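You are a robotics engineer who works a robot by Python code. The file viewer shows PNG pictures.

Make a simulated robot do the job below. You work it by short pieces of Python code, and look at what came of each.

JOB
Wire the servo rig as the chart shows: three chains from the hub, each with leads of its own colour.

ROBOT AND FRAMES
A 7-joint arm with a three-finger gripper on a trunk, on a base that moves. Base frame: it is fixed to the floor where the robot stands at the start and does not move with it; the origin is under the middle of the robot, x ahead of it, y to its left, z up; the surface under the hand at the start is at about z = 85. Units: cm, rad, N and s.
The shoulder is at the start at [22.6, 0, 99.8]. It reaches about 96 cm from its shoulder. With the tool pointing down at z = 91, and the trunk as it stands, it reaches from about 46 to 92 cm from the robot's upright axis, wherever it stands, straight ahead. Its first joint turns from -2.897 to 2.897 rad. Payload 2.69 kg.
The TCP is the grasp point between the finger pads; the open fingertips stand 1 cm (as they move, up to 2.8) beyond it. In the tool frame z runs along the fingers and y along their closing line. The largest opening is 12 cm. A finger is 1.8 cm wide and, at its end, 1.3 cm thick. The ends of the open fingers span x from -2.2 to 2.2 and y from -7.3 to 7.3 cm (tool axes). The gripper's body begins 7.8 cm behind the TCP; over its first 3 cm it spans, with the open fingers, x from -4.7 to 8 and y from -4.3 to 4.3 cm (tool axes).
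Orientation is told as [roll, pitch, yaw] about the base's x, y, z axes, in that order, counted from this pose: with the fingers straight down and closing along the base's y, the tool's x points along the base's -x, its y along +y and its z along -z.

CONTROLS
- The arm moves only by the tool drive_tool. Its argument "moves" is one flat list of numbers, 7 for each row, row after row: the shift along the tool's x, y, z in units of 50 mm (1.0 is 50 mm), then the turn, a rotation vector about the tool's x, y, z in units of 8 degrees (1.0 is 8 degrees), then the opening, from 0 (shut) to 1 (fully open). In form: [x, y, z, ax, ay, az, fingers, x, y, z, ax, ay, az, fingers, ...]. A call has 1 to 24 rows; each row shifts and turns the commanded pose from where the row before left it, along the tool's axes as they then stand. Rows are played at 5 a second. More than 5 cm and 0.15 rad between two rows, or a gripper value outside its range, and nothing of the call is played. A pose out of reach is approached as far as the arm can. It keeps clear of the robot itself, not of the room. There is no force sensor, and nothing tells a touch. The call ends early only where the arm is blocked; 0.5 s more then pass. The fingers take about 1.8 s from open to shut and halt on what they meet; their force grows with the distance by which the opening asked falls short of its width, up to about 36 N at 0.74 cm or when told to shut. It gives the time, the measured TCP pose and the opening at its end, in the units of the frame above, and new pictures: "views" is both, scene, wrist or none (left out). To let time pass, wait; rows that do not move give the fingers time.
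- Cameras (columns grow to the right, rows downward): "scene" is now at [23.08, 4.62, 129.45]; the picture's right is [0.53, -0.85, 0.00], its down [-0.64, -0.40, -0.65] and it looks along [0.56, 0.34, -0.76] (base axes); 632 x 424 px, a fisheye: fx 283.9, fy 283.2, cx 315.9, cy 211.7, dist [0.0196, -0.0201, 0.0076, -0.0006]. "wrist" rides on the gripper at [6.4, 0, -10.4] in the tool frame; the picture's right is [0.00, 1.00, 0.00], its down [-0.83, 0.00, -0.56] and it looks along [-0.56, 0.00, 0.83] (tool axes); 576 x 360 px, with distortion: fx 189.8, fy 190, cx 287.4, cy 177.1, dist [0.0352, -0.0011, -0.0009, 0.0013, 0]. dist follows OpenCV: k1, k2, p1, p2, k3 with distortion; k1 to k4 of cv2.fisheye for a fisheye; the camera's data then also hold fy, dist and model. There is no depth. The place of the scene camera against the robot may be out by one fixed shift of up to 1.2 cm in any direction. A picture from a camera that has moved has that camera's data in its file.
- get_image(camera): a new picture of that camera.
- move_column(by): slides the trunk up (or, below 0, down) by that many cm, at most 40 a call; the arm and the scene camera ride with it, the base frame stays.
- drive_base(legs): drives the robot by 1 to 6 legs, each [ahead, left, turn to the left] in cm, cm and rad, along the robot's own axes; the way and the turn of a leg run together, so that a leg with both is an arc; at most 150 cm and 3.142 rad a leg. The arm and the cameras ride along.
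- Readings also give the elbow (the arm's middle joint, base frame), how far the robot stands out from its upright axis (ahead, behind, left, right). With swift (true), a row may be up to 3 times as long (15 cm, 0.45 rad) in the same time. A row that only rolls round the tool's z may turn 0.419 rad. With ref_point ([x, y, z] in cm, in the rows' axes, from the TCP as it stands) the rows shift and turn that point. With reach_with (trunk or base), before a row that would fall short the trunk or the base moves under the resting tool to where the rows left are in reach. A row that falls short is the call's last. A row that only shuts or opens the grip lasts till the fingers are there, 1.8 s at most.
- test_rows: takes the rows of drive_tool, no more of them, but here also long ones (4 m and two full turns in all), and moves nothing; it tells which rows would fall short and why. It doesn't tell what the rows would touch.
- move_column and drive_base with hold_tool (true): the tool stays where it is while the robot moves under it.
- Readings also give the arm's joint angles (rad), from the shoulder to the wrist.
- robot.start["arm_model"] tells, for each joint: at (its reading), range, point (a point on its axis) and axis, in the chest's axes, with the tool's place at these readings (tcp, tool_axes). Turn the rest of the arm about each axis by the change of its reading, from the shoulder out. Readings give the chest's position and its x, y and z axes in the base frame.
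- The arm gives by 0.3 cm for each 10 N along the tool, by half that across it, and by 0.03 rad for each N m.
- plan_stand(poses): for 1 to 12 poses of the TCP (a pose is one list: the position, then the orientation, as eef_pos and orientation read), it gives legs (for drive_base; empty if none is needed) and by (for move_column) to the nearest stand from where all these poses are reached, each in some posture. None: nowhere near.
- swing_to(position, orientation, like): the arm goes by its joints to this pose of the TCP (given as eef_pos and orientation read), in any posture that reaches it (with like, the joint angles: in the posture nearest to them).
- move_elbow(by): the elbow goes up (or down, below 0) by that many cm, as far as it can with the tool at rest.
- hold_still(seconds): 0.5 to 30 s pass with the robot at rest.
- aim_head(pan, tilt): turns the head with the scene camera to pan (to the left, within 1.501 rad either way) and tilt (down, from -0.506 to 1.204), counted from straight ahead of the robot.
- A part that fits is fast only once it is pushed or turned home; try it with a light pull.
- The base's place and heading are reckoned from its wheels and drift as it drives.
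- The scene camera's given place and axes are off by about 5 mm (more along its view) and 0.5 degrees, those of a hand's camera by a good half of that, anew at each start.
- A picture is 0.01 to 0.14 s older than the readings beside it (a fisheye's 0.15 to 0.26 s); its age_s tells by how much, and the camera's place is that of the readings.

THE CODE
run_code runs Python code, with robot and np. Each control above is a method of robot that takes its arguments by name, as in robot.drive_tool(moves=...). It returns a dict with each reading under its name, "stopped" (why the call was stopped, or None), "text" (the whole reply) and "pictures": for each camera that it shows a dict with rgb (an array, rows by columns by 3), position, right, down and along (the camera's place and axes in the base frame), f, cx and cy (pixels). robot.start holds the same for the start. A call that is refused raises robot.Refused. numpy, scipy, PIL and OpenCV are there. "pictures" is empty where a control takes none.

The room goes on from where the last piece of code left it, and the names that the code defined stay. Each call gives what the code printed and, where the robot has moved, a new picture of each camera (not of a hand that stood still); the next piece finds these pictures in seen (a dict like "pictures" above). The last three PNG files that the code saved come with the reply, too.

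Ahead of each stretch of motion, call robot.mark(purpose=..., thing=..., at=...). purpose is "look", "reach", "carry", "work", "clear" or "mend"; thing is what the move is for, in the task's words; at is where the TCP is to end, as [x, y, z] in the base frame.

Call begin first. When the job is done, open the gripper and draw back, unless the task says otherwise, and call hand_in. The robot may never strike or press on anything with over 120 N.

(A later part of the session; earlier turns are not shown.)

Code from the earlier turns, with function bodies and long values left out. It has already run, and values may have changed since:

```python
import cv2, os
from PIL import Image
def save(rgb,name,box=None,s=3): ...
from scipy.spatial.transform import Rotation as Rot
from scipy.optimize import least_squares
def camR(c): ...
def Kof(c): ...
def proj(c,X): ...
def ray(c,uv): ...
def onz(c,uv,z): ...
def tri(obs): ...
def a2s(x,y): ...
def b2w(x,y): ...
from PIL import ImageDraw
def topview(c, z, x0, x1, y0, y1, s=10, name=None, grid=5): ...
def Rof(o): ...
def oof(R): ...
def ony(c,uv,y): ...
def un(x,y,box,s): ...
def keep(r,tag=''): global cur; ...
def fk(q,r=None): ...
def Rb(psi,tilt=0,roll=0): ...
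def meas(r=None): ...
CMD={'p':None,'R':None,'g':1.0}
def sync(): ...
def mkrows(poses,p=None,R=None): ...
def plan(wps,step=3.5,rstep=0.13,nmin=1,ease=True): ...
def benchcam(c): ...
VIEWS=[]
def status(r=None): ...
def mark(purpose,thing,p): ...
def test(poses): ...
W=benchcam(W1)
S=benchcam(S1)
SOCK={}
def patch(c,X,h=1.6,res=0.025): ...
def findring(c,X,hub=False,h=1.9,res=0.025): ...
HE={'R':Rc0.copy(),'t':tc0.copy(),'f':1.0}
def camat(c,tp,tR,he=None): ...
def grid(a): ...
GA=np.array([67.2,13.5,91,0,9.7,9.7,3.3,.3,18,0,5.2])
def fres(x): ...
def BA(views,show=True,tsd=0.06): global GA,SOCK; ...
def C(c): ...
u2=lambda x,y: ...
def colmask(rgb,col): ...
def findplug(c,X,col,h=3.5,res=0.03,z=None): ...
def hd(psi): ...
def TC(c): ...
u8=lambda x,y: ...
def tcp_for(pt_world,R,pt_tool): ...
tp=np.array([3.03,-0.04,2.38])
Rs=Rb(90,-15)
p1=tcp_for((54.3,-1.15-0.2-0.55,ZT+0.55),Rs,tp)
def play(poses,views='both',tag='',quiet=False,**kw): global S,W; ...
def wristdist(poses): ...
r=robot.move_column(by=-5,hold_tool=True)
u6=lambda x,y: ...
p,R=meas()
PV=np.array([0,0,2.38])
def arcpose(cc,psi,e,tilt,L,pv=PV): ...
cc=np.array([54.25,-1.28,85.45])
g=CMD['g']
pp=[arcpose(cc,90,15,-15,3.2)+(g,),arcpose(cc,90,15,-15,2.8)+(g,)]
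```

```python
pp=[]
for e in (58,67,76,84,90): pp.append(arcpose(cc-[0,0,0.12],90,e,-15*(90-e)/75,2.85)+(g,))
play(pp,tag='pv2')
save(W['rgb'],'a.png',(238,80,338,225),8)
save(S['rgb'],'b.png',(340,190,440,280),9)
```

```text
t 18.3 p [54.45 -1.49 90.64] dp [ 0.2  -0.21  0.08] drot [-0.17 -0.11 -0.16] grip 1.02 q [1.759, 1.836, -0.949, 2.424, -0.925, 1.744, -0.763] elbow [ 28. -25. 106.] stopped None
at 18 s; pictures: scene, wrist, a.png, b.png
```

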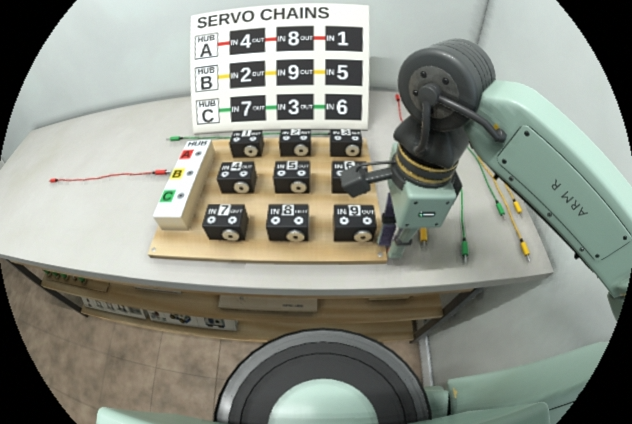

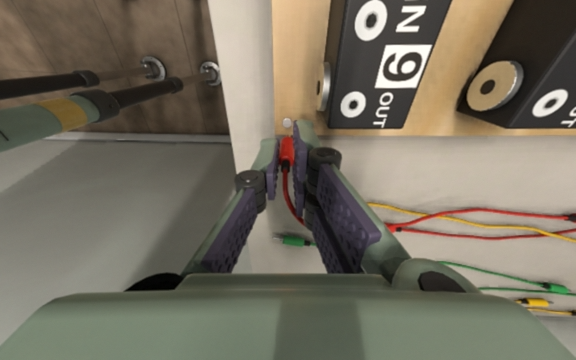

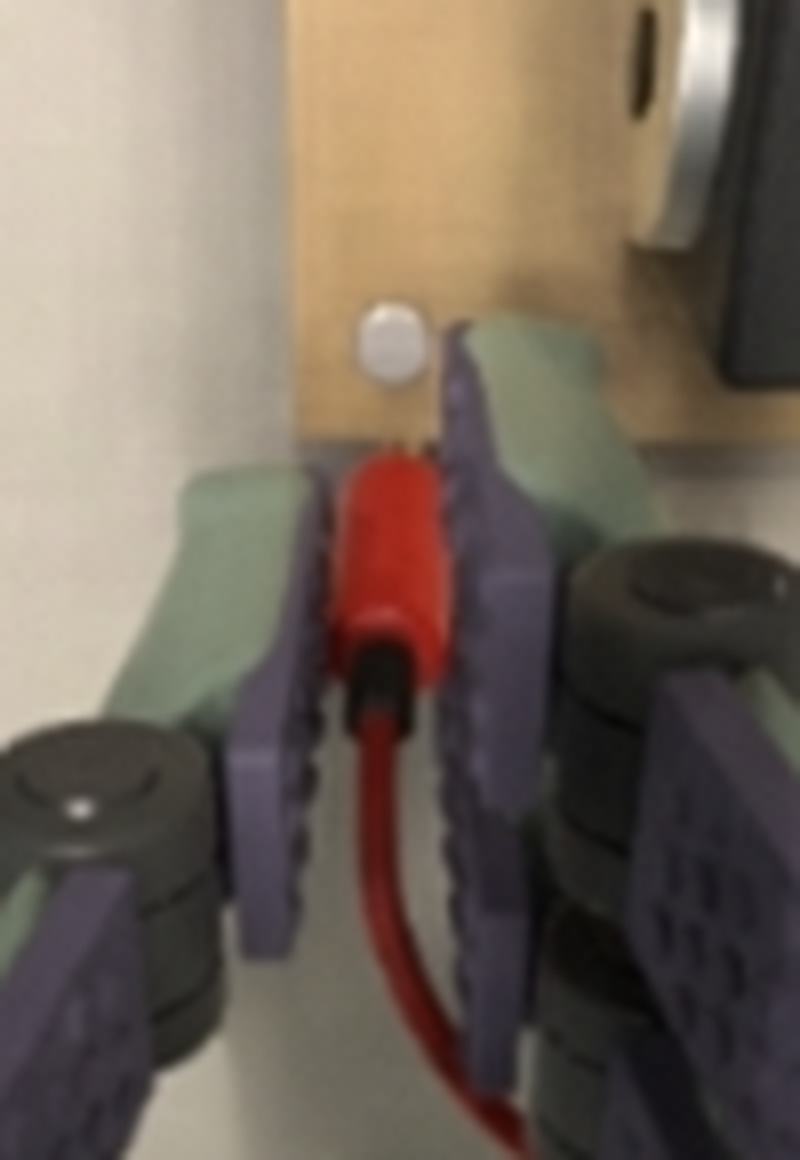

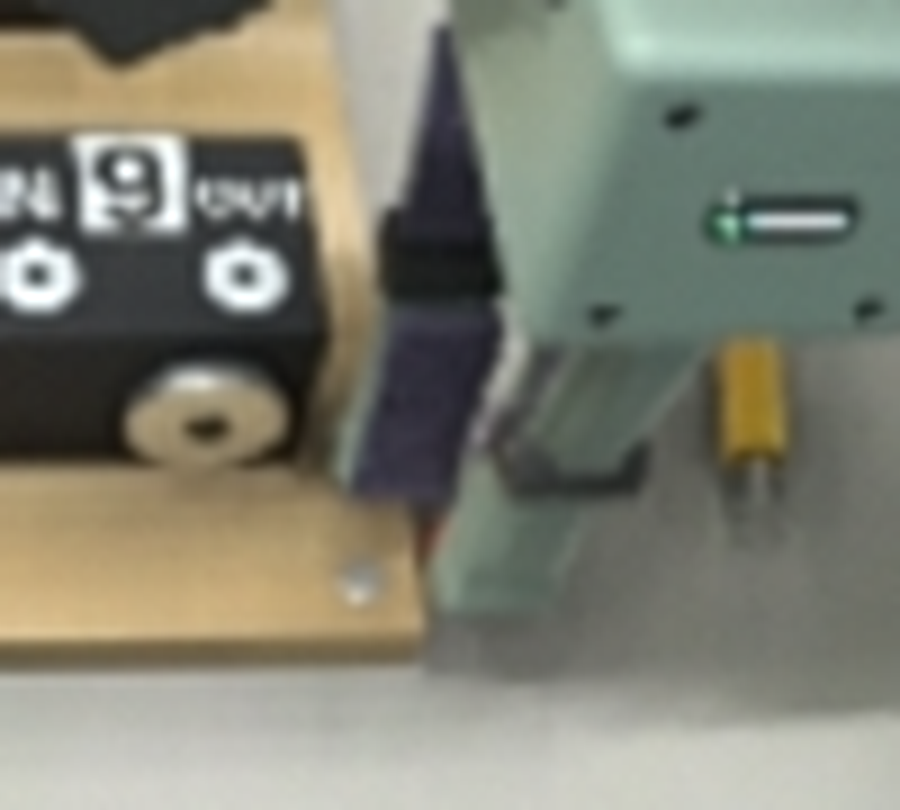

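```python
PL=dict(Lb=2.65,rb=0.53,Lr=0.85,rr=0.29,Lp=1.4,rp=0.2)
def pdir(al,ro): 
    a,r=np.radians([al,ro]); return np.array([np.sin(a)*np.cos(r),np.sin(r),np.cos(a)*np.cos(r)])
def circ(cn,d,r,n=28):
    u=np.cross(d,[0,1,0.001]);u/=np.linalg.norm(u);v=np.cross(d,u);t=np.linspace(0,2*np.pi,n,endpoint=False)
    return cn+r*(np.outer(np.cos(t),u)+np.outer(np.sin(t),v))
def hull(c,a,b,r):
    d=(b-a)/np.linalg.norm(b-a); q=proj(c,np.vstack([circ(a,d,r),circ(b,d,r)]))
    return cv2.convexHull(q.astype(np.float32)).reshape(-1,2)
def parts(c,x):
    F=np.array(x[:3]);d=pdir(x[3],x[4])
    pin=np.vstack([circ(F,d,PL['rp']),circ(F+d*(PL['Lp']-.2),d,PL['rp']),circ(F+d*(PL['Lp']-.06),d,.14),[F+d*PL['Lp']]])
    return hull(c,F,F-d*PL['Lb'],PL['rb']),hull(c,F-d*PL['Lb'],F-d*(PL['Lb']+PL['Lr']),PL['rr']),cv2.convexHull(proj(c,pin).astype(np.float32)).reshape(-1,2)
BOX=(268,98,308,186)
def sdf(poly,G):
    a=poly;b=np.roll(poly,-1,0);e=b-a;ln=np.linalg.norm(e,axis=1);k=ln>1e-6;a,e,ln=a[k],e[k],ln[k]
    n=np.c_[e[:,1],-e[:,0]]/ln[:,None]
    if ((poly.mean(0)-a[0])@n[0])>0:n=-n
    return (G@n.T-(a*n).sum(1)).max(1)
def plugfit(c,col,x0,prior=None,name='a.png',show=True):
    tc=TC(c); rgb=np.asarray(c['rgb'],np.float32)[BOX[1]:BOX[3],BOX[0]:BOX[2]]
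    yy,xx=np.mgrid[BOX[1]:BOX[3],BOX[0]:BOX[2]];G=np.c_[xx.ravel(),yy.ravel()].astype(float)
    m=colmask(rgb,col).ravel(); sg=lambda t:1/(1+np.exp(np.clip(t/0.4,-30,30)))
    def res(x,wt):
        b,r,p=parts(tc,x); mod=sg(sdf(b.astype(float),G))*(1-sg(sdf(r.astype(float),G)))
        out=(mod-m)*wt/0.2
        return np.r_[out,prior(x)] if prior else out
    x=np.array(x0,float)
    for it in range(2):
        b,r,p=parts(tc,x); sb=sdf(b.astype(float),G); top=proj(tc,np.array(x[:3])-pdir(x[3],x[4])*(PL['Lb']+PL['Lr']))[0]
        wt=(sb<3)*~((np.abs(G[:,0]-top[0])<3.5)&(G[:,1]>top[1]-3))
        s=least_squares(res,x,args=(wt,),x_scale=[.1,.1,.1,3,3],diff_step=None,jac=lambda x,wt:np.array([(res(x+h,wt)-res(x-h,wt))/(2*h.sum()) for h in np.diag([.01,.01,.02,.3,.3])]).T,loss='soft_l1'); x=s.x
    sd=np.sqrt(np.diag(np.linalg.inv(s.jac.T@s.jac)))
    d=pdir(x[3],x[4])
    if show: print('front',x[:3].round(2),'alpha,rho',x[3:].round(1),'sd',sd.round(2),'tip',(x[:3]+d*PL['Lp']).round(2),'rear',(x[:3]-d*PL['Lb']).round(2),'cost',round(s.cost))
    if name: overlay(c,x,name)
    return x
def overlay(c,x,name,extra=(),box=(258,92,318,192),s=11):
    im=Image.fromarray(np.asarray(c['rgb'],np.uint8)).crop(box).resize(((box[2]-box[0])*s,(box[3]-box[1])*s),Image.BICUBIC); raw=im.copy(); d=ImageDraw.Draw(im)
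    f=lambda q:[tuple(t) for t in (np.array(q)-box[:2]+.5)*s]
    for q in parts(TC(c),x): d.line(f(np.vstack([q,q[:1]])),fill=(0,255,255))
    for q in extra: d.line(f(q),fill=(255,0,255))
    Image.fromarray(np.hstack([np.array(raw),np.array(im)])).save(name)
Vg=[v for v in VIEWS if v['tag']=='grip'][0]
x=plugfit(Vg,'r',[1.85,0,2.38,90,0],lambda x:[(x[2]-2.38)/.03,(x[3]-90)/.5],'b.png')
x=plugfit(W,'r',[0.1,0,4.1,5,3],lambda x:[(x[2]+1.4*pdir(*x[3:])[2]-5.53)/.05],'a.png')
```

```text
front [ 1.93 -0.01  2.26] alpha,rho [70.9  1.4] sd [0.03 0.01 0.08 1.43 0.24] tip [3.25 0.02 2.72] rear [-0.58 -0.08  1.4 ] cost 276
front [0.19 0.06 3.83] alpha,rho [12.7  2. ] sd [0.04 0.01 0.11 0.66 0.26] tip [0.5 0.1 5.2] rear [-0.39 -0.03  1.25] cost 261
at 18 s; pictures: b.png, a.png
```

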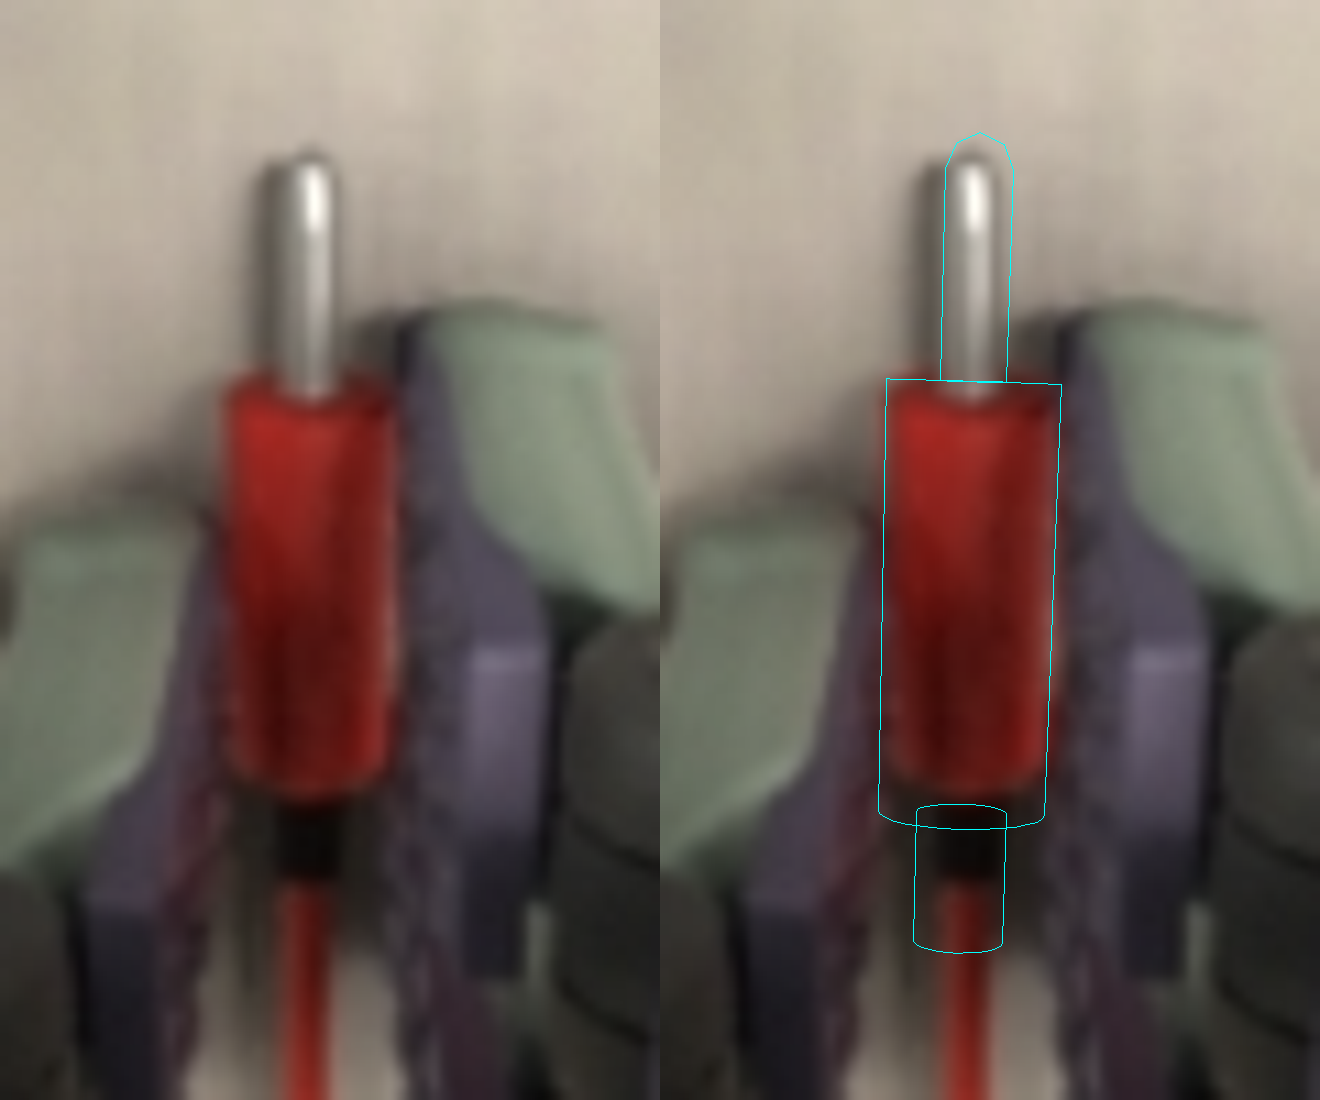

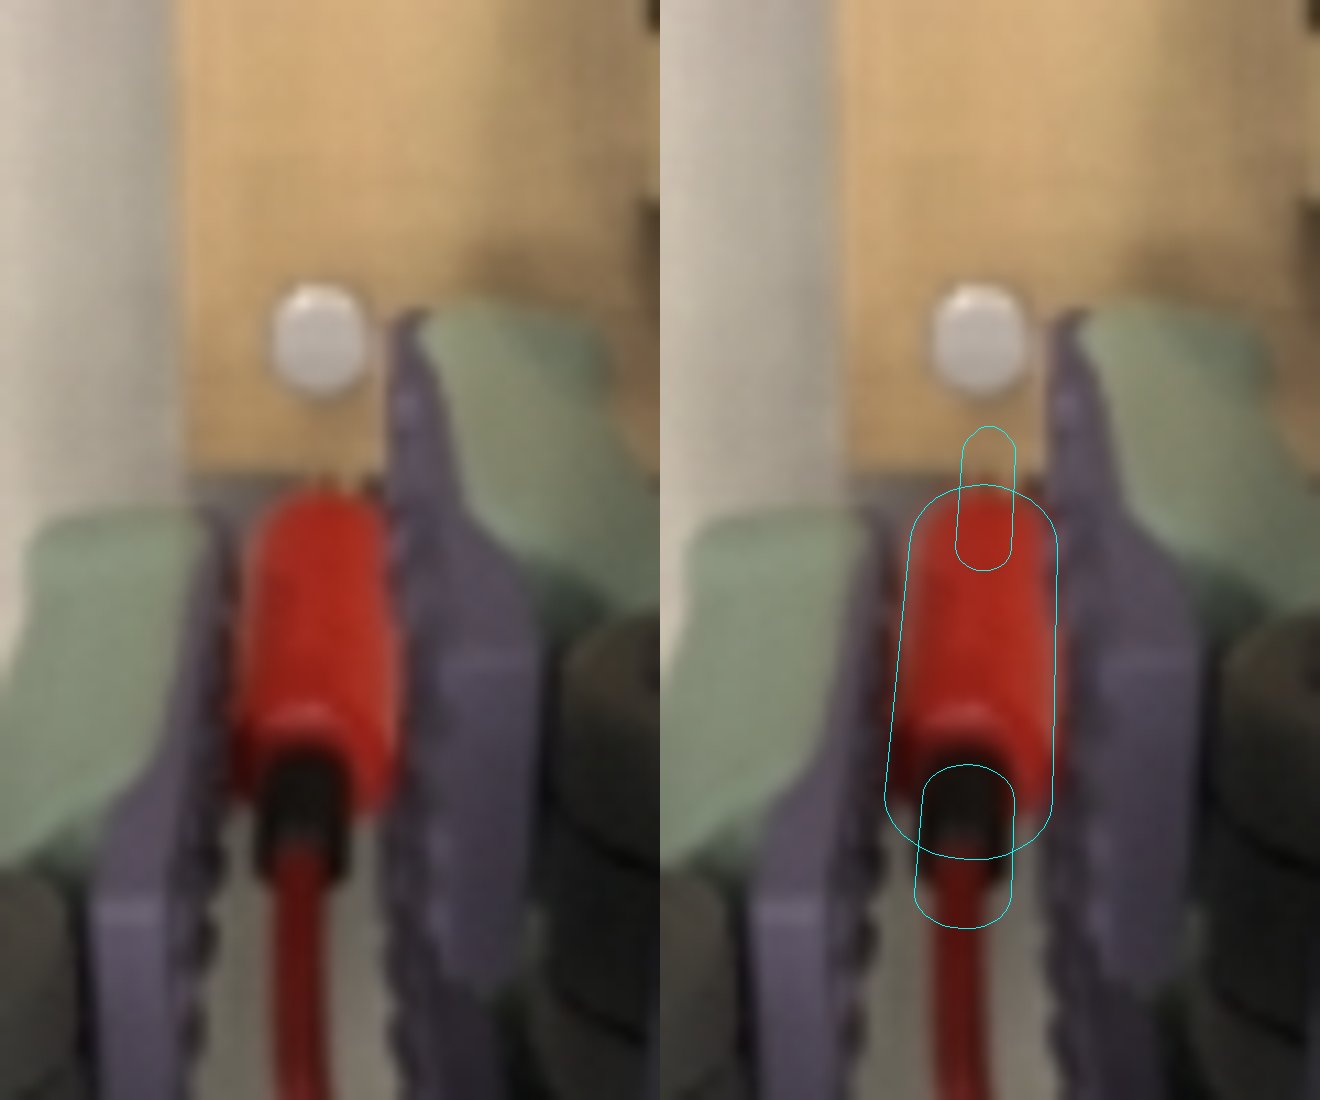

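```python
tc=TC(W)
print(onz(tc,[u8(385,676)],1.85),onz(tc,[u8(384,738)],2.1),onz(tc,[u8(386,391)],1.85),onz(tc,[u8(383,205)],2.38))
u11=lambda x,y:un(x,y,(258,92),11)
PL.update(Lb=2.6,Lr=0.8,rr=0.28,rb=0.53,Lp=1.4)
def kp(x):
    F=np.array(x[:3]);d=pdir(x[3],x[4]);n=pdir(x[3]+90,0)
    P=dict(front=F+n*PL['rb'],rearrim=F-d*PL['Lb']+n*PL['rb'],rbase=F-d*PL['Lb']+n*PL['rr'],rend=F-d*(PL['Lb']+PL['Lr'])-n*PL['rr'],rear=F-d*PL['Lb'])
    ct=F+d*(PL['Lp']-.2); v=ct-HE['t']; up=np.array([v[2],0,-v[0]]);P['tip']=ct+.2*up/np.linalg.norm(up)
    return P
def kpfit(obs,x0,prior,c=None,name='a.png',show=True):
    c=c or W; tc=TC(c)
    def res(x):
        P=kp(x); return np.r_[np.concatenate([(proj(tc,P[k])[0]-uv)/0.35 for k,uv in obs.items()]),prior(x)]
    s=least_squares(res,x0,x_scale=[.1,.1,.1,3,3]);x=s.x;d=pdir(x[3],x[4]);sd=np.sqrt(np.diag(np.linalg.inv(s.jac.T@s.jac)))
    if show: print('front',x[:3].round(2),'alpha,rho',x[3:].round(1),'sd',sd.round(2),'tip',(x[:3]+d*PL['Lp']).round(2),'rear',(x[:3]-d*PL['Lb']).round(2),'res',s.fun.round(1))
    if name: overlay(c,x,name)
    return x
x=kpfit(dict(front=u11(331,490),rearrim=u11(309,707),rbase=u11(306,743),rend=u11(301,892)),[0,0,4.1,5,3],lambda x:[(x[2]+1.4*pdir(*x[3:])[2]-5.53)/.08])
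```

```text
[[-0.72958849 -0.02786453  1.85      ]] [[-1.55180116 -0.03720044  2.1       ]] [[ 1.92085485 -0.02543729  1.85      ]] [[ 3.23063562 -0.05560421  2.38      ]]
front [0.01 0.11 4.14] alpha,rho [9.3 3.2] sd [0.04 0.03 0.08 0.87 0.59] tip [0.23 0.19 5.52] rear [-0.42 -0.04  1.58] res [-0.1  0.  -0.2  0.6  0.5 -0.5 -0.2 -0.2 -0.1]
at 18 s; pictures: a.png
```

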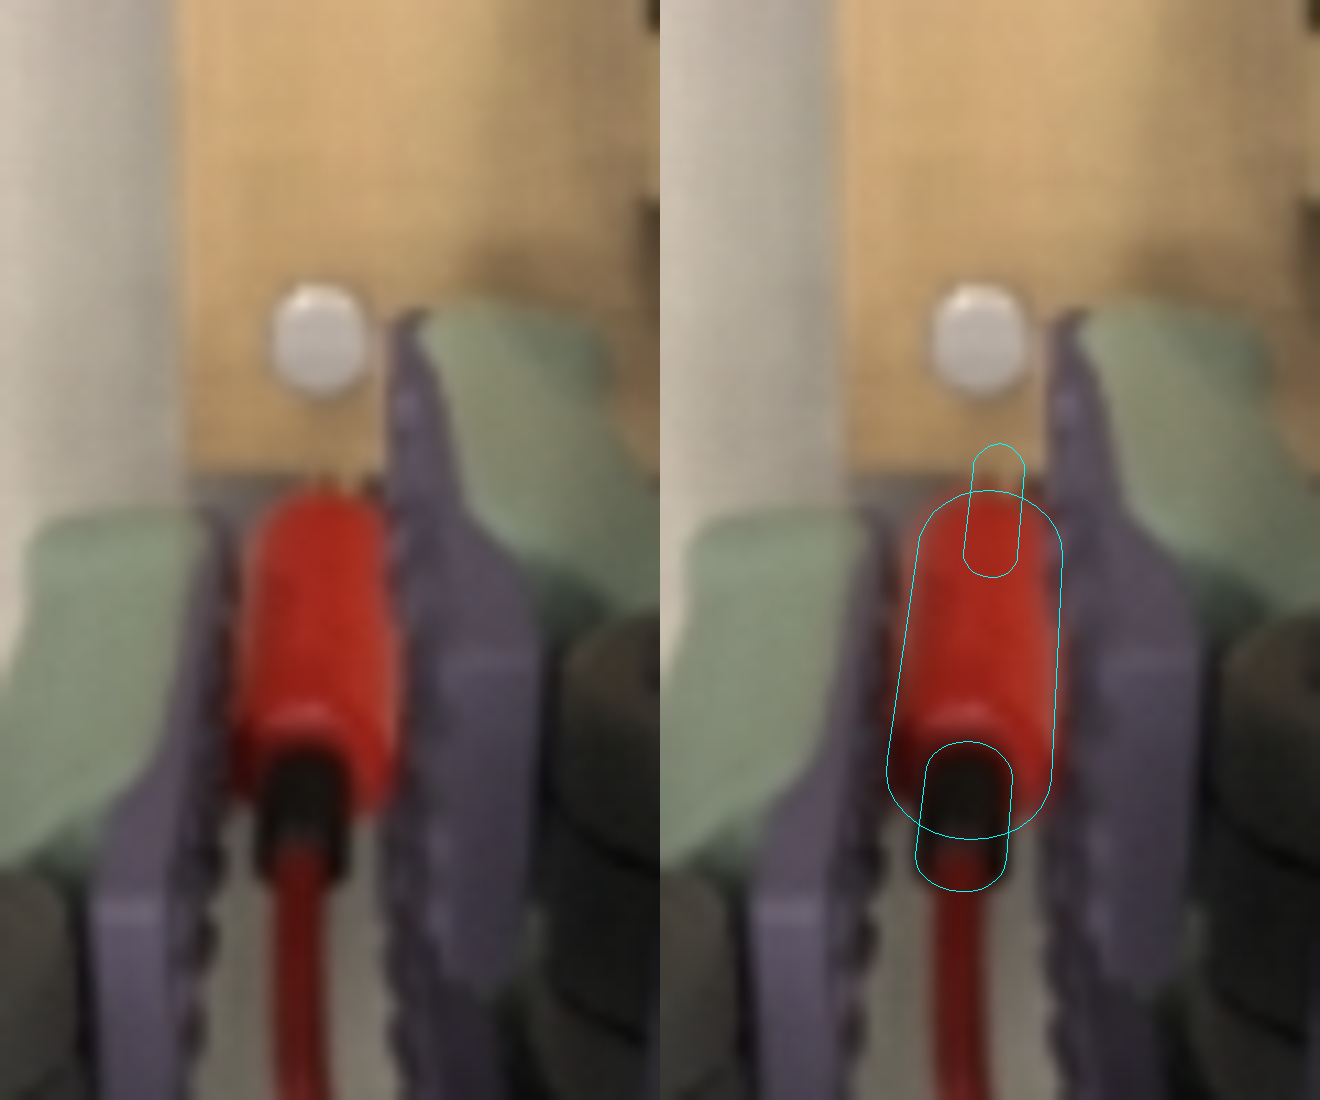

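```python
def Rins(psi,d):
    d=np.array(d,float);ax=np.cross(d,[0,0,1.]);s=np.linalg.norm(ax)
    return Rb(psi)@Rot.from_rotvec(ax/max(s,1e-9)*np.arctan2(s,d[2])).as_matrix()
def tipof(x): return np.array(x[:3])+pdir(x[3],x[4])*PL['Lp']
def above(sock,x,psi,h):
    R=Rins(psi,pdir(x[3],x[4])); s=SOCK[sock] if isinstance(sock,str) else sock
    return tcp_for(s+[0,0,h],R,tipof(x)),R
X=x.copy()
pa,Ra=above('8in',X,90,0.7)
mark('carry','red lead plug to IN of servo 8',pa)
p0=CMD['p'].copy()
pp=[(p0+[0,-0.35,0.4],CMD['R'],CMD['g'])]
CM=dict(CMD); CMD['p']=pp[0][0]; CMD['g']=0.0
pp+=plan([(p0+[0.3,-0.4,3.5],None,None),(np.array([56.3,3,pa[2]+1.6]),Ra,None),(pa+[0,-2,1.3],None,None),(pa,None,None)],step=2.5)
CMD.update(CM); print(wristdist(pp))
play(pp,tag='pre8in')
x=kpfit(dict(front=u11(331,490),rearrim=u11(309,707),rbase=u11(306,743),rend=u11(301,892)),X,lambda x:[(tipof(x)[2]-5.53)/.08],show=False)
save(S['rgb'],'b.png',(200,120,480,280),4.5)
```

```text
(np.float64(32.0), np.float64(39.1))
t 21.6 p [58.17 16.2  96.41] dp [ 0.1  -0.02  0.15] drot [ 0.08  0.48 -0.16] grip 1.02 q [0.981, 2.053, -0.991, 2.206, -0.81, 1.847, -0.15] elbow [ 52. -15. 113.] stopped None
at 22 s; pictures: scene, wrist, a.png, b.png
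```

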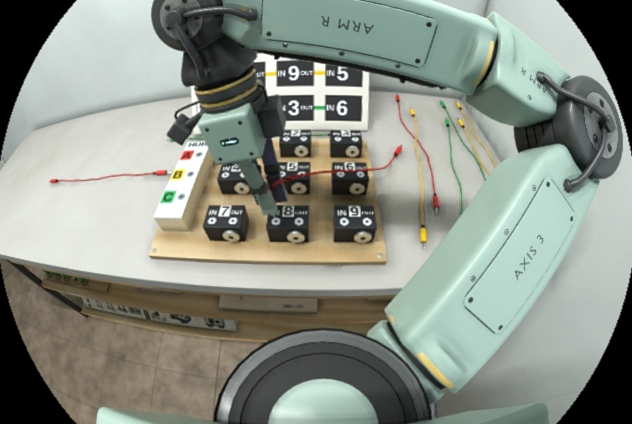

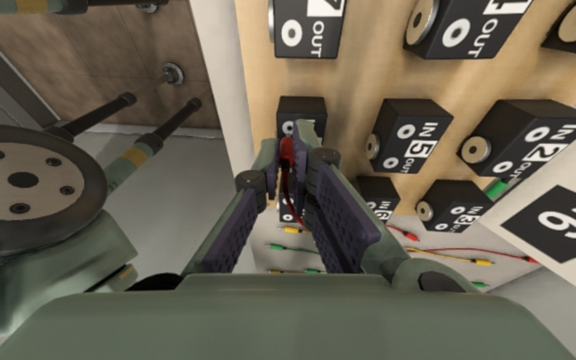

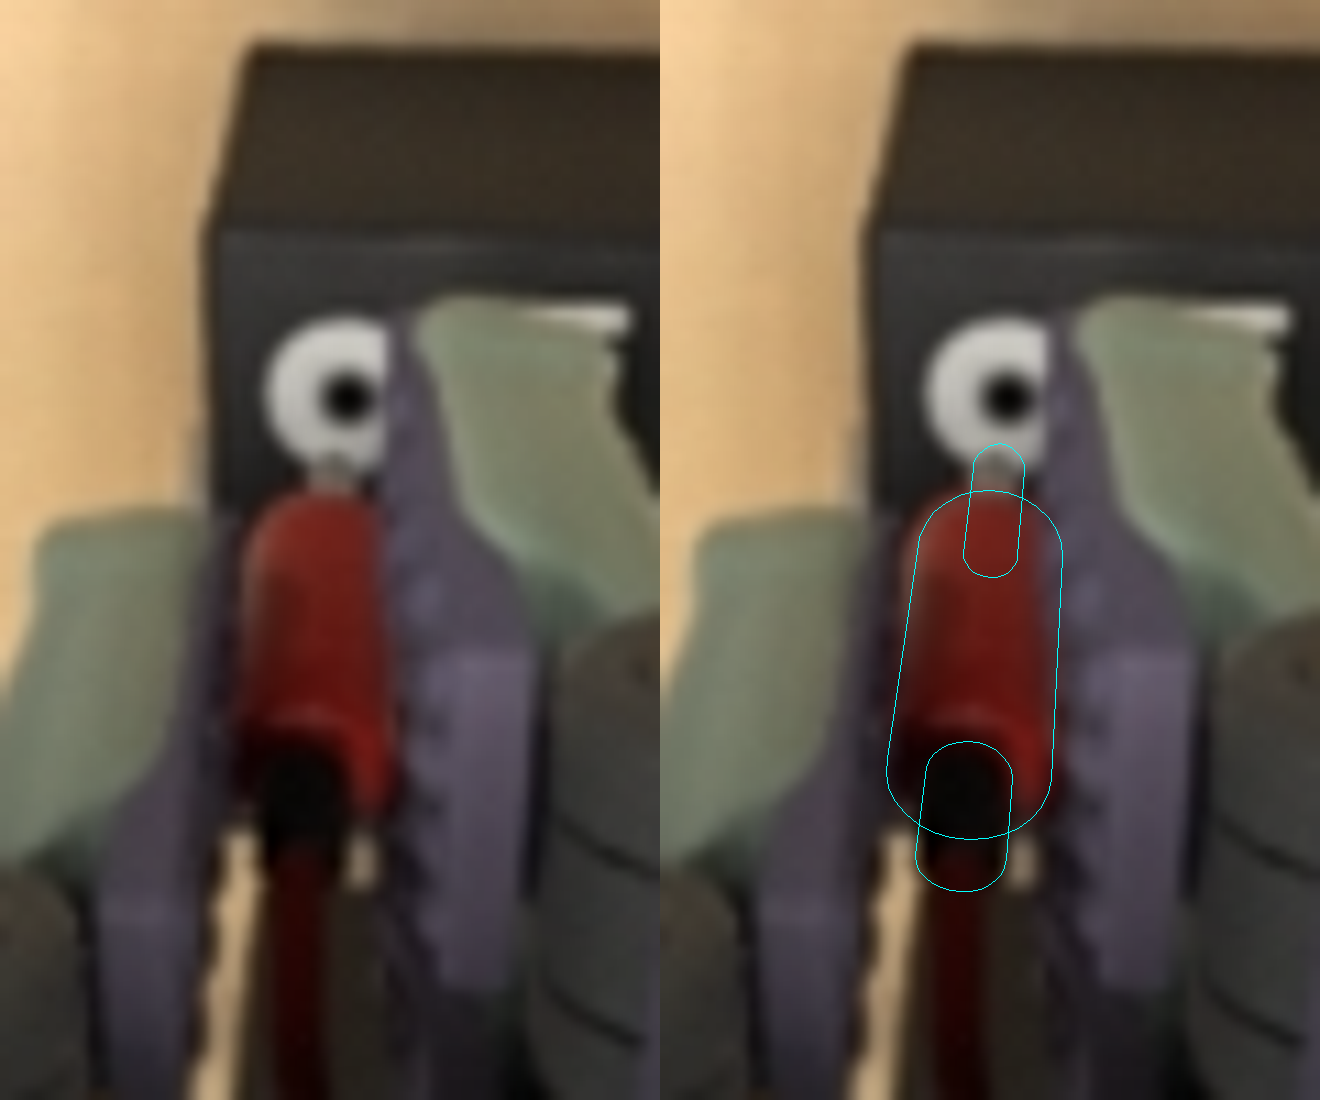

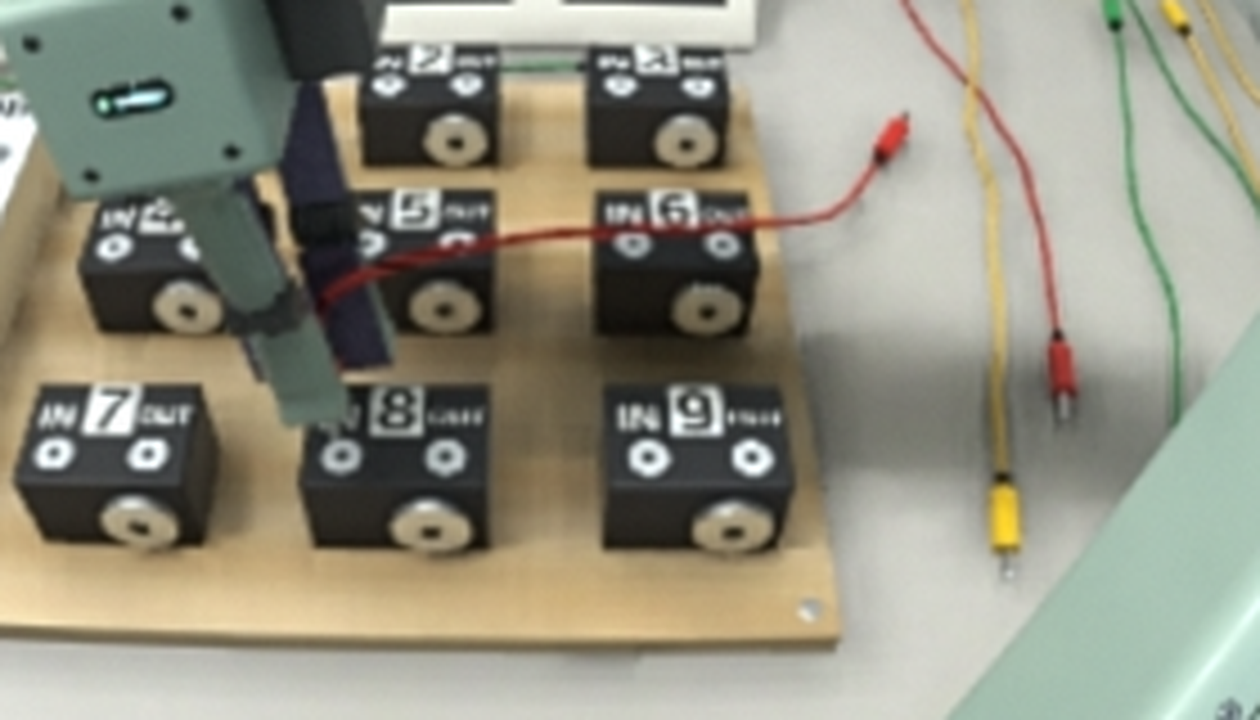

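```python
def detect(c,thr=0.9,skip=()):
    cc=C(c); c['obs']={}
    for k,Xs in SOCK.items():
        uv=proj(cc,Xs)[0]
        if k in skip or not(10<uv[0]<566 and 10<uv[1]<270): continue
        if (Xs-cc['position'])@cc['along']<3: continue
        Y,uv,s=findring(cc,Xs,len(k)==1,h=1.35)
        if s>thr: c['obs'][k]=uv
    return c['obs']
for v in VIEWS[3:]:
    if v['tag'] in ('at1','pv1','pv2','pre8in'): print(v['tag'],list(detect(v)))
BV=[v for v in VIEWS if len(v.get('obs',{}))>1]
s=BA(BV)
X=kpfit(dict(tip=u11(336,451),front=u11(327,490),rearrim=u11(307,710),rbase=u11(304,745),rend=u11(300,890)),X,lambda x:[(tipof(x)[2]-5.53)/.08],name=None)
def align(hole_uv,x,zs=None,c=None):
    c=c or W; zs=zs or GA[2]; cc=C(c)
    H=onz(cc,hole_uv,zs)[0]; t=c['tp']+c['tR']@tipof(x); d=c['tR']@pdir(x[3],x[4])
    print('hole',H.round(2),'tip',t.round(2),'axis lean deg',np.degrees(d[:2]).round(1),'move',(H-t).round(2)); return H,t
H,t=align(u11(346,397),X); print(SOCK['8in'])
```

```text
at1 ['9in', '9out']
pv1 ['9out']
pv2 ['6out', '9in', '9out']
pre8in ['2in', '2out', '3in', '3out', '4out', '5in', '5out', '7out', '9out']
grid [68.044 13.764 90.089 -0.006  9.994 10.002  3.394  0.492 18.691 -0.017  5.487] sd [0.034 0.035 0.065 0.002 0.011 0.01  0.006 0.022 0.026 0.037 0.015]
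he rot [-0.0028  0.0048 -0.0053] t [  6.1    0.02 -10.15] [0.03 0.03 0.06] f 1.0004 rms 0.66
w1 18 [-0.03  0.    0.04] [-0.0003  0.0009  0.0004]
mid 16 [ 0.1  -0.07  0.02] [ 0.0009 -0.0003  0.0016]
pre1 6 [ 0.02  0.08 -0.02] [ 0.0007 -0.0002 -0.0004]
at1 2 [-0.04  0.   -0.13] [-0.0008  0.0001  0.0002]
pv2 3 [-0.03 -0.    0.04] [ 0.0003  0.0007 -0.0008]
pre8in 9 [ 0.01 -0.01 -0.01] [-0.0009 -0.0004 -0.0002]
front [-0.11  0.06  4.15] alpha,rho [8.5 2.9] sd [0.04 0.02 0.08 0.54 0.4 ] tip [0.09 0.13 5.53] rear [-0.5  -0.07  1.58] res [-0.2 -0.7  0.2  1.1 -0.2 -0.1  0.6 -0.8 -0.3  0.4 -0. ]
hole [58.02 15.54 90.09] tip [57.99 15.44 90.93] axis lean deg [-0.4 -0.3] move [ 0.03  0.1  -0.84]
[58.06155872 15.52314556 90.08916759]
at 22 s; pictures: none, as the robot has not moved
```

```python
mark('work','red lead plug into IN of servo 8',meas()[0]+(H-t)-[0,0,1.4])
p0=CMD['p']+np.r_[(H-t)[:2],0]; R=CMD['R']; g=0.0
play([(p0-[0,0,0.3],R,g),(p0-[0,0,0.7],R,g),(p0-[0,0,1.0],R,g),(p0-[0,0,1.3],R,g)],tag='in1',views='wrist')
print('tip',(W['tp']+W['tR']@tipof(X)).round(2)); overlay(W,X,'a.png')
```

```text
t 22.9 p [58.29 16.28 95.23] dp [ 0.19 -0.04  0.27] drot [ 0.08  0.2  -0.14] grip 1.02 q [0.977, 2.044, -1.018, 2.231, -0.831, 1.827, -0.143] elbow [ 52. -15. 113.] stopped None
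tip [58.11 15.5  89.76]
at 23 s; pictures: scene, wrist, a.png
```

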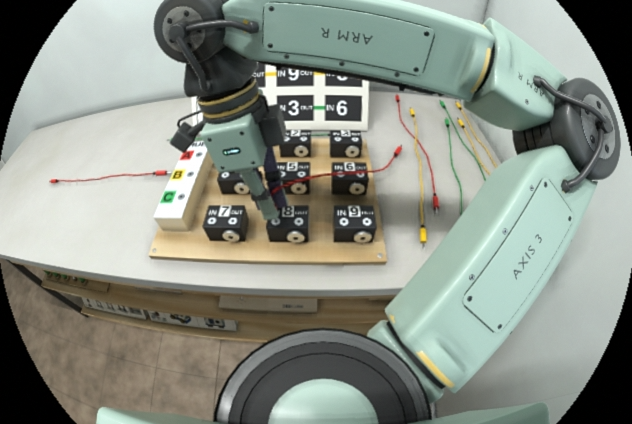

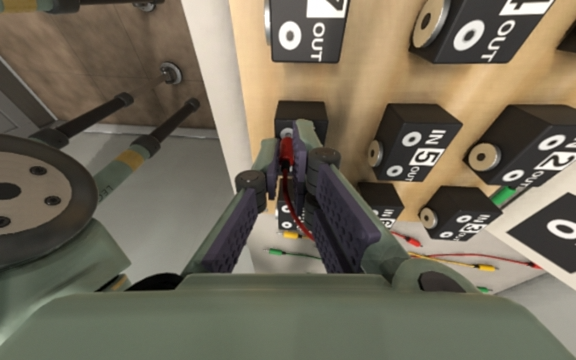

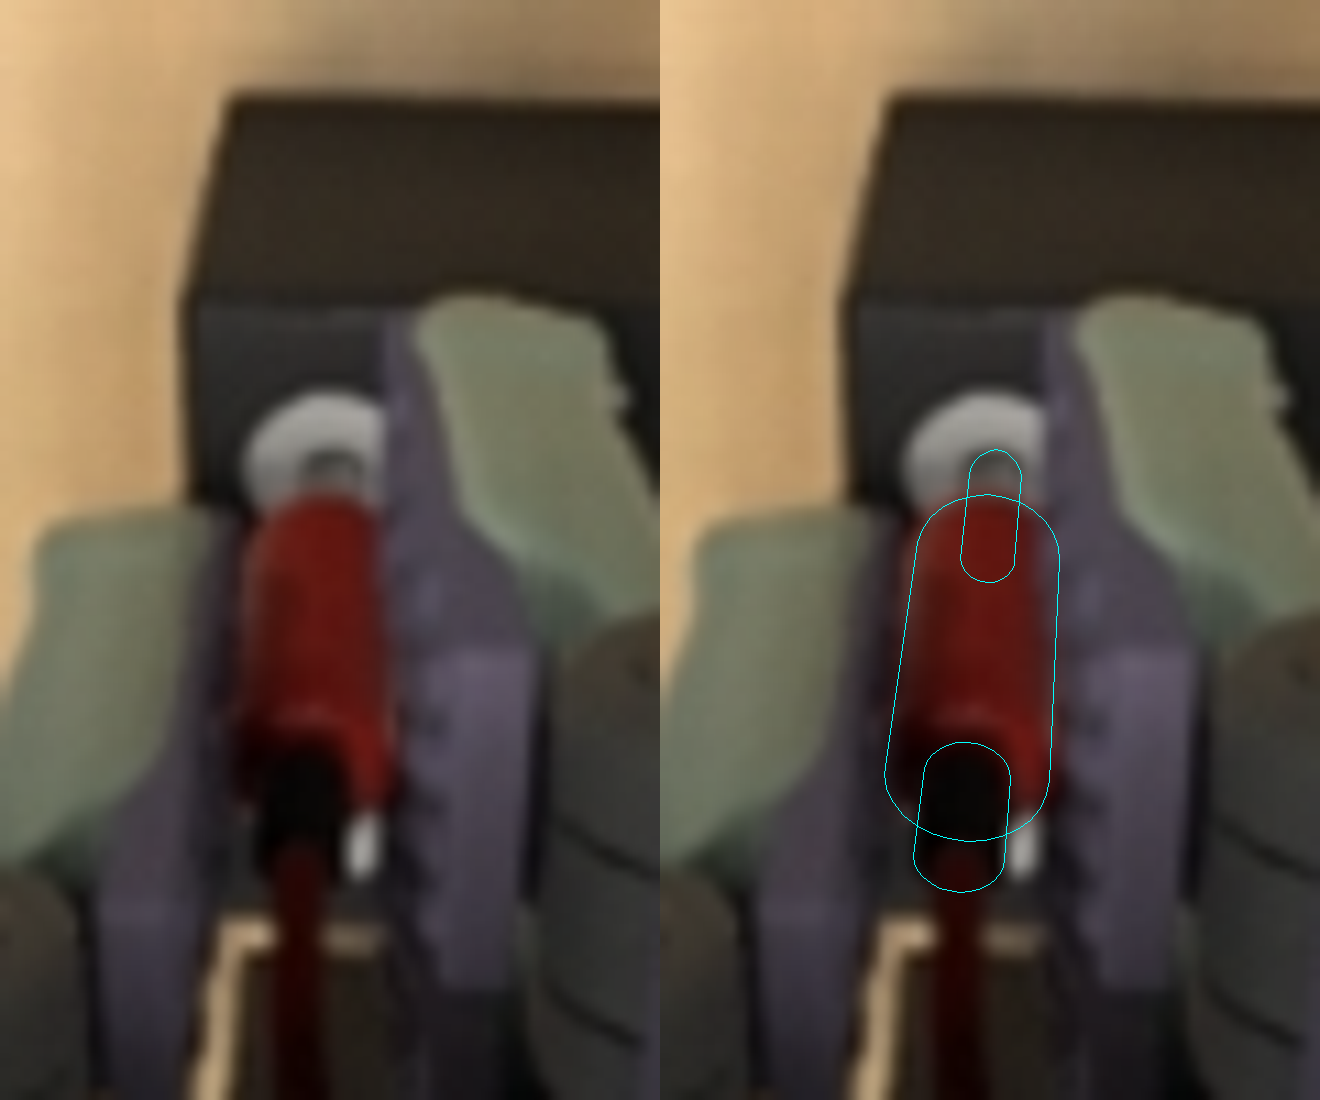

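```python
p0=CMD['p'].copy()
play([(p0-[0,0,0.5],R,g),(p0-[0,0,1.0],R,g),(p0-[0,0,1.5],R,g)],tag='in2',views='wrist')
print('tip',(W['tp']+W['tR']@tipof(X)).round(2)); overlay(W,X,'a.png')
```

```text
t 23.9 p [58.2  16.28 94.03] dp [ 0.11 -0.04  0.57] drot [ 0.23 -0.1  -0.24] grip 1.02 q [0.972, 2.033, -1.044, 2.25, -0.85, 1.81, -0.138] elbow [ 52. -15. 112.] stopped None
tip [58.01 15.47 88.56]
at 24 s; pictures: scene, wrist, a.png
```

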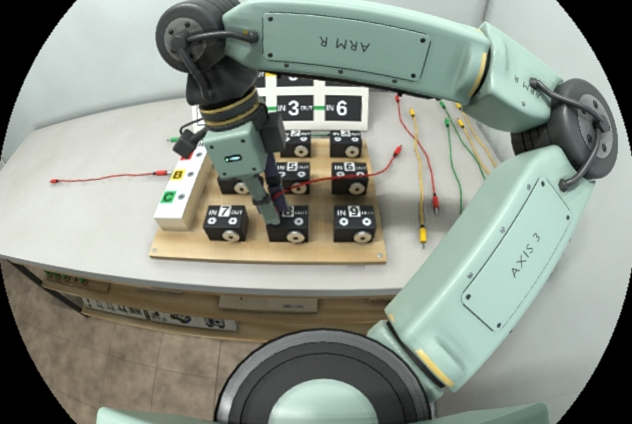

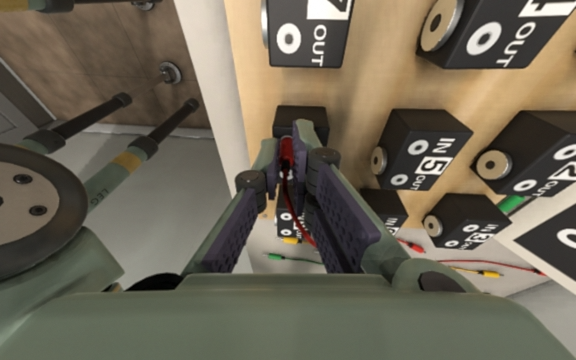

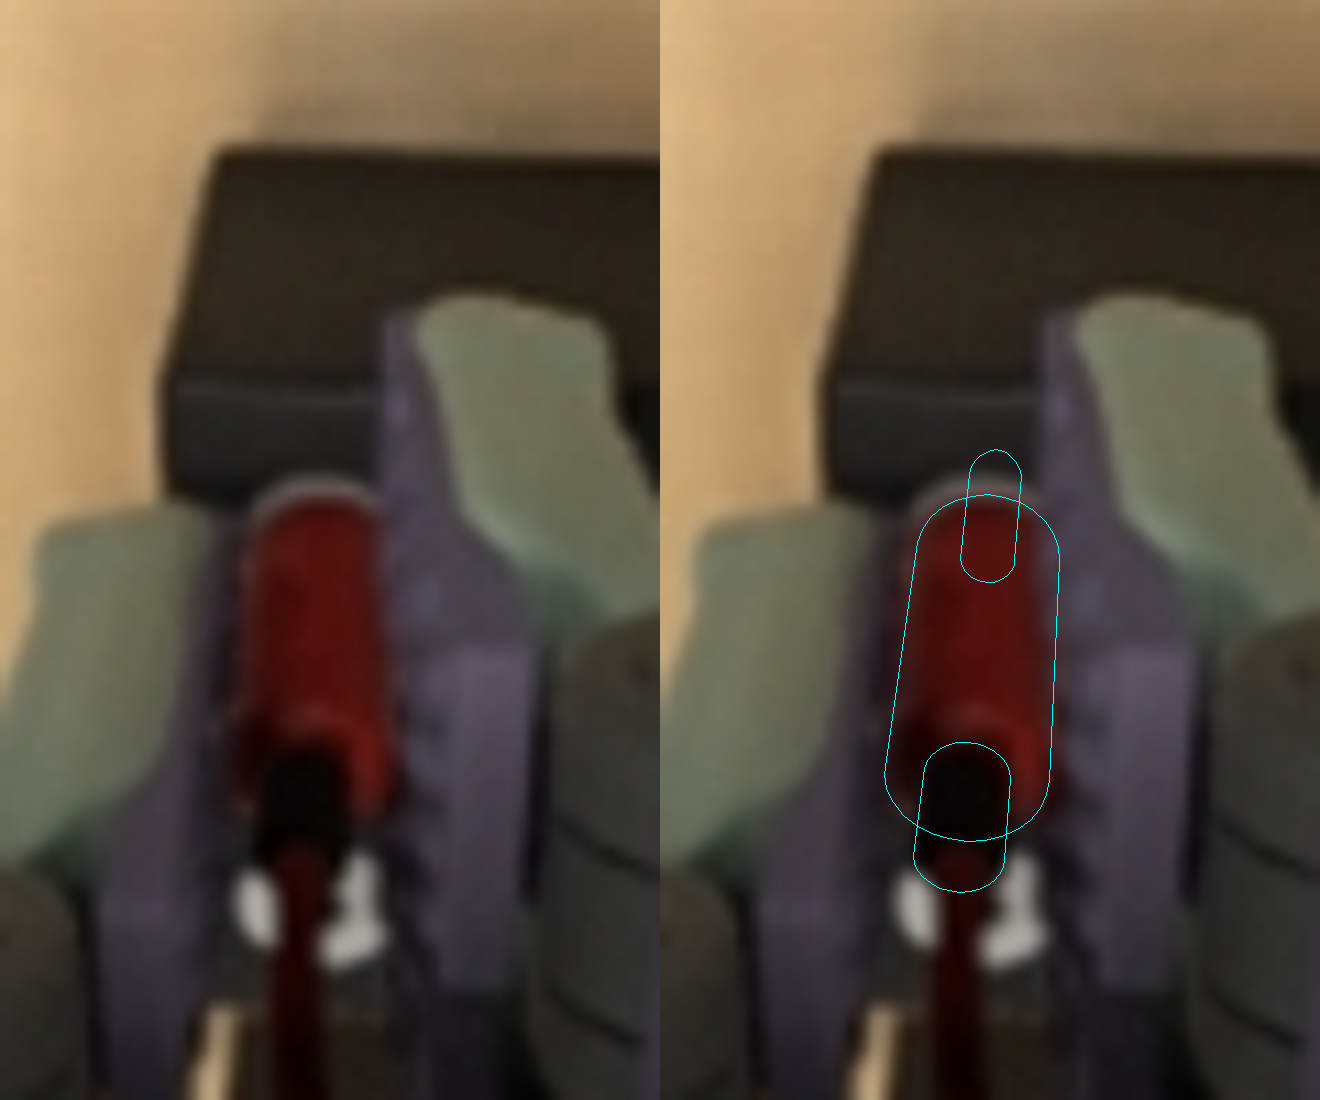

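```python
p0=CMD['p'].copy()
play([(p0-[0,0,0.25],R,g)],views='none')
zs=meas()[0][2]
p1=CMD['p'].copy(); p1[2]=zs-0.12+0.2
play([(p1,R,g)],tag='pull',views='wrist'); print('rise',meas()[0][2]-zs)
overlay(W,X,'a.png')
```

```text
t 24.3 p [58.19 16.27 94.03] dp [ 0.1  -0.05  0.82] drot [-0.09  0.02 -0.13] grip 1.02 q [0.974, 2.033, -1.044, 2.253, -0.853, 1.808, -0.136] elbow [ 52. -15. 112.] stopped None
t 24.8 p [58.2  16.27 94.04] dp [ 0.11 -0.05 -0.07] drot [ 0.17  0.19 -0.31] grip 1.02 q [0.976, 2.033, -1.037, 2.251, -0.848, 1.81, -0.138] elbow [ 52. -15. 112.] stopped None
rise 0.010000000000005116
at 25 s; pictures: scene, wrist, a.png
```

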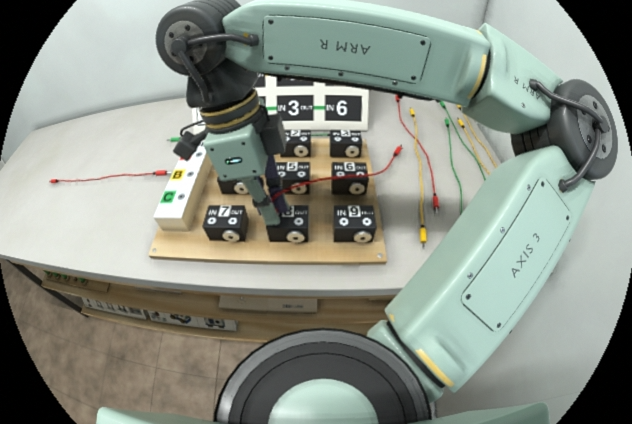

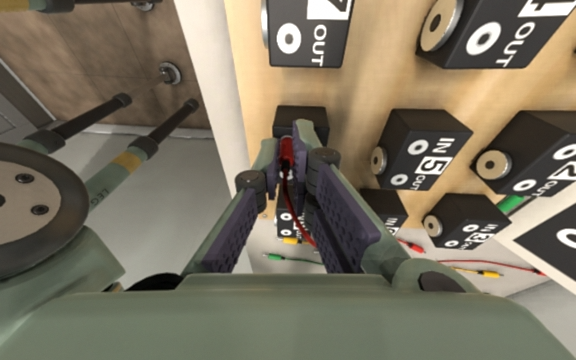

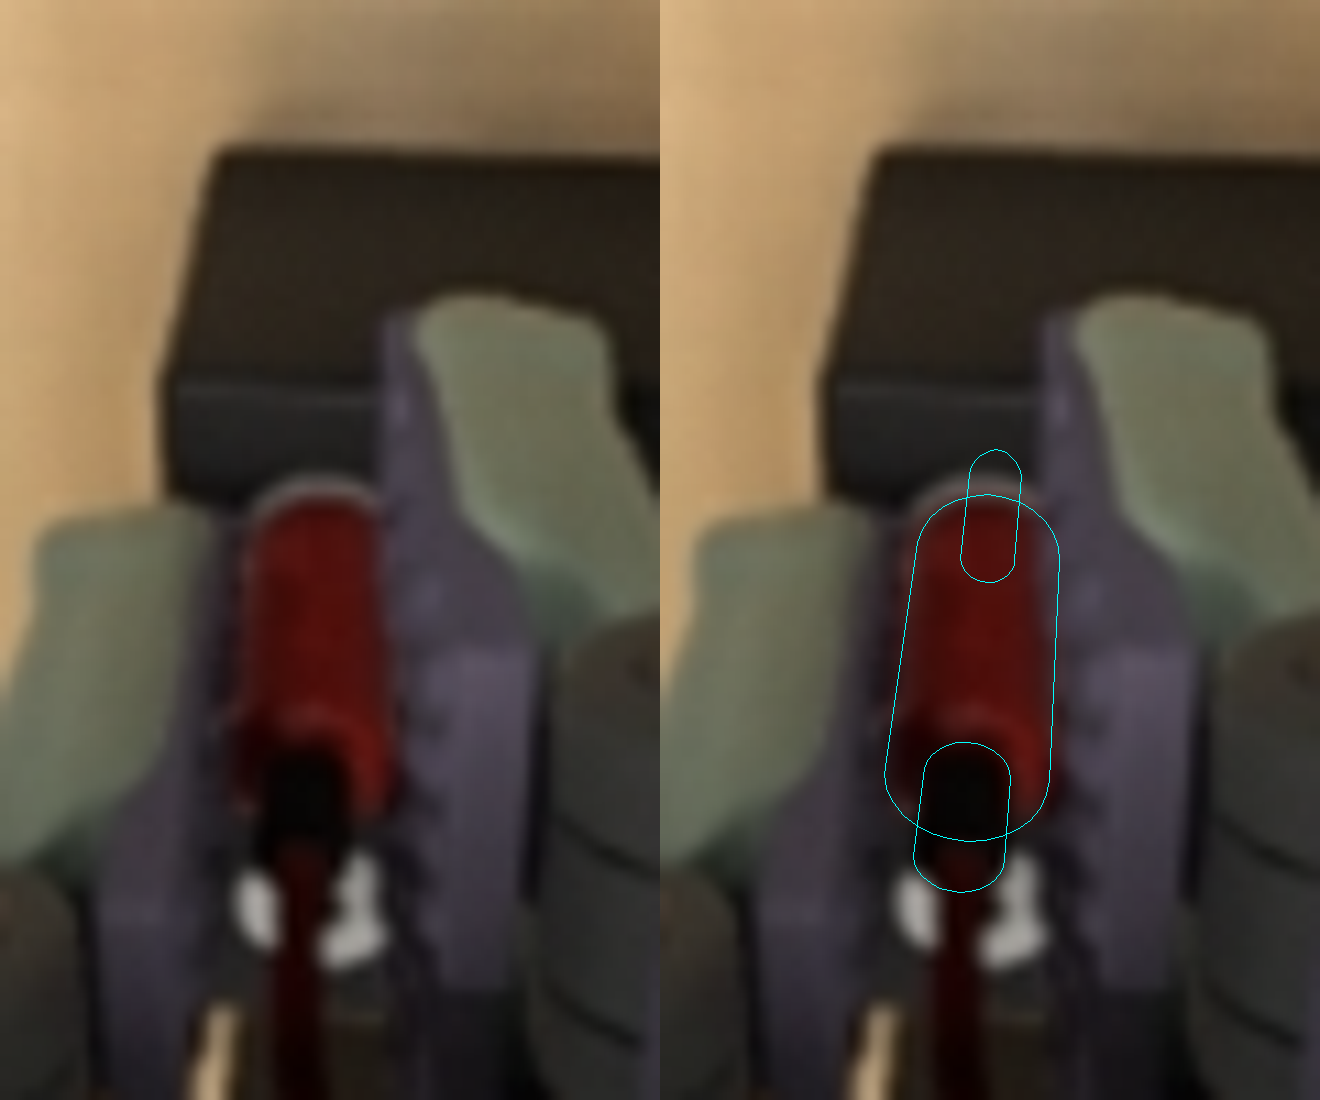

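```python
play([(CMD['p']+[0,0,0.12],R,g)],tag='pull2',views='wrist'); print('rise',meas()[0][2]-zs)
```

```text
t 25.3 p [58.14 16.13 94.12] dp [ 0.04 -0.19 -0.11] drot [ 0.17  0.3  -0.32] grip 1.02 q [0.977, 2.032, -1.037, 2.251, -0.848, 1.81, -0.14] elbow [ 52. -15. 112.] stopped None
rise 0.09000000000000341
at 25 s; pictures: scene, wrist
```

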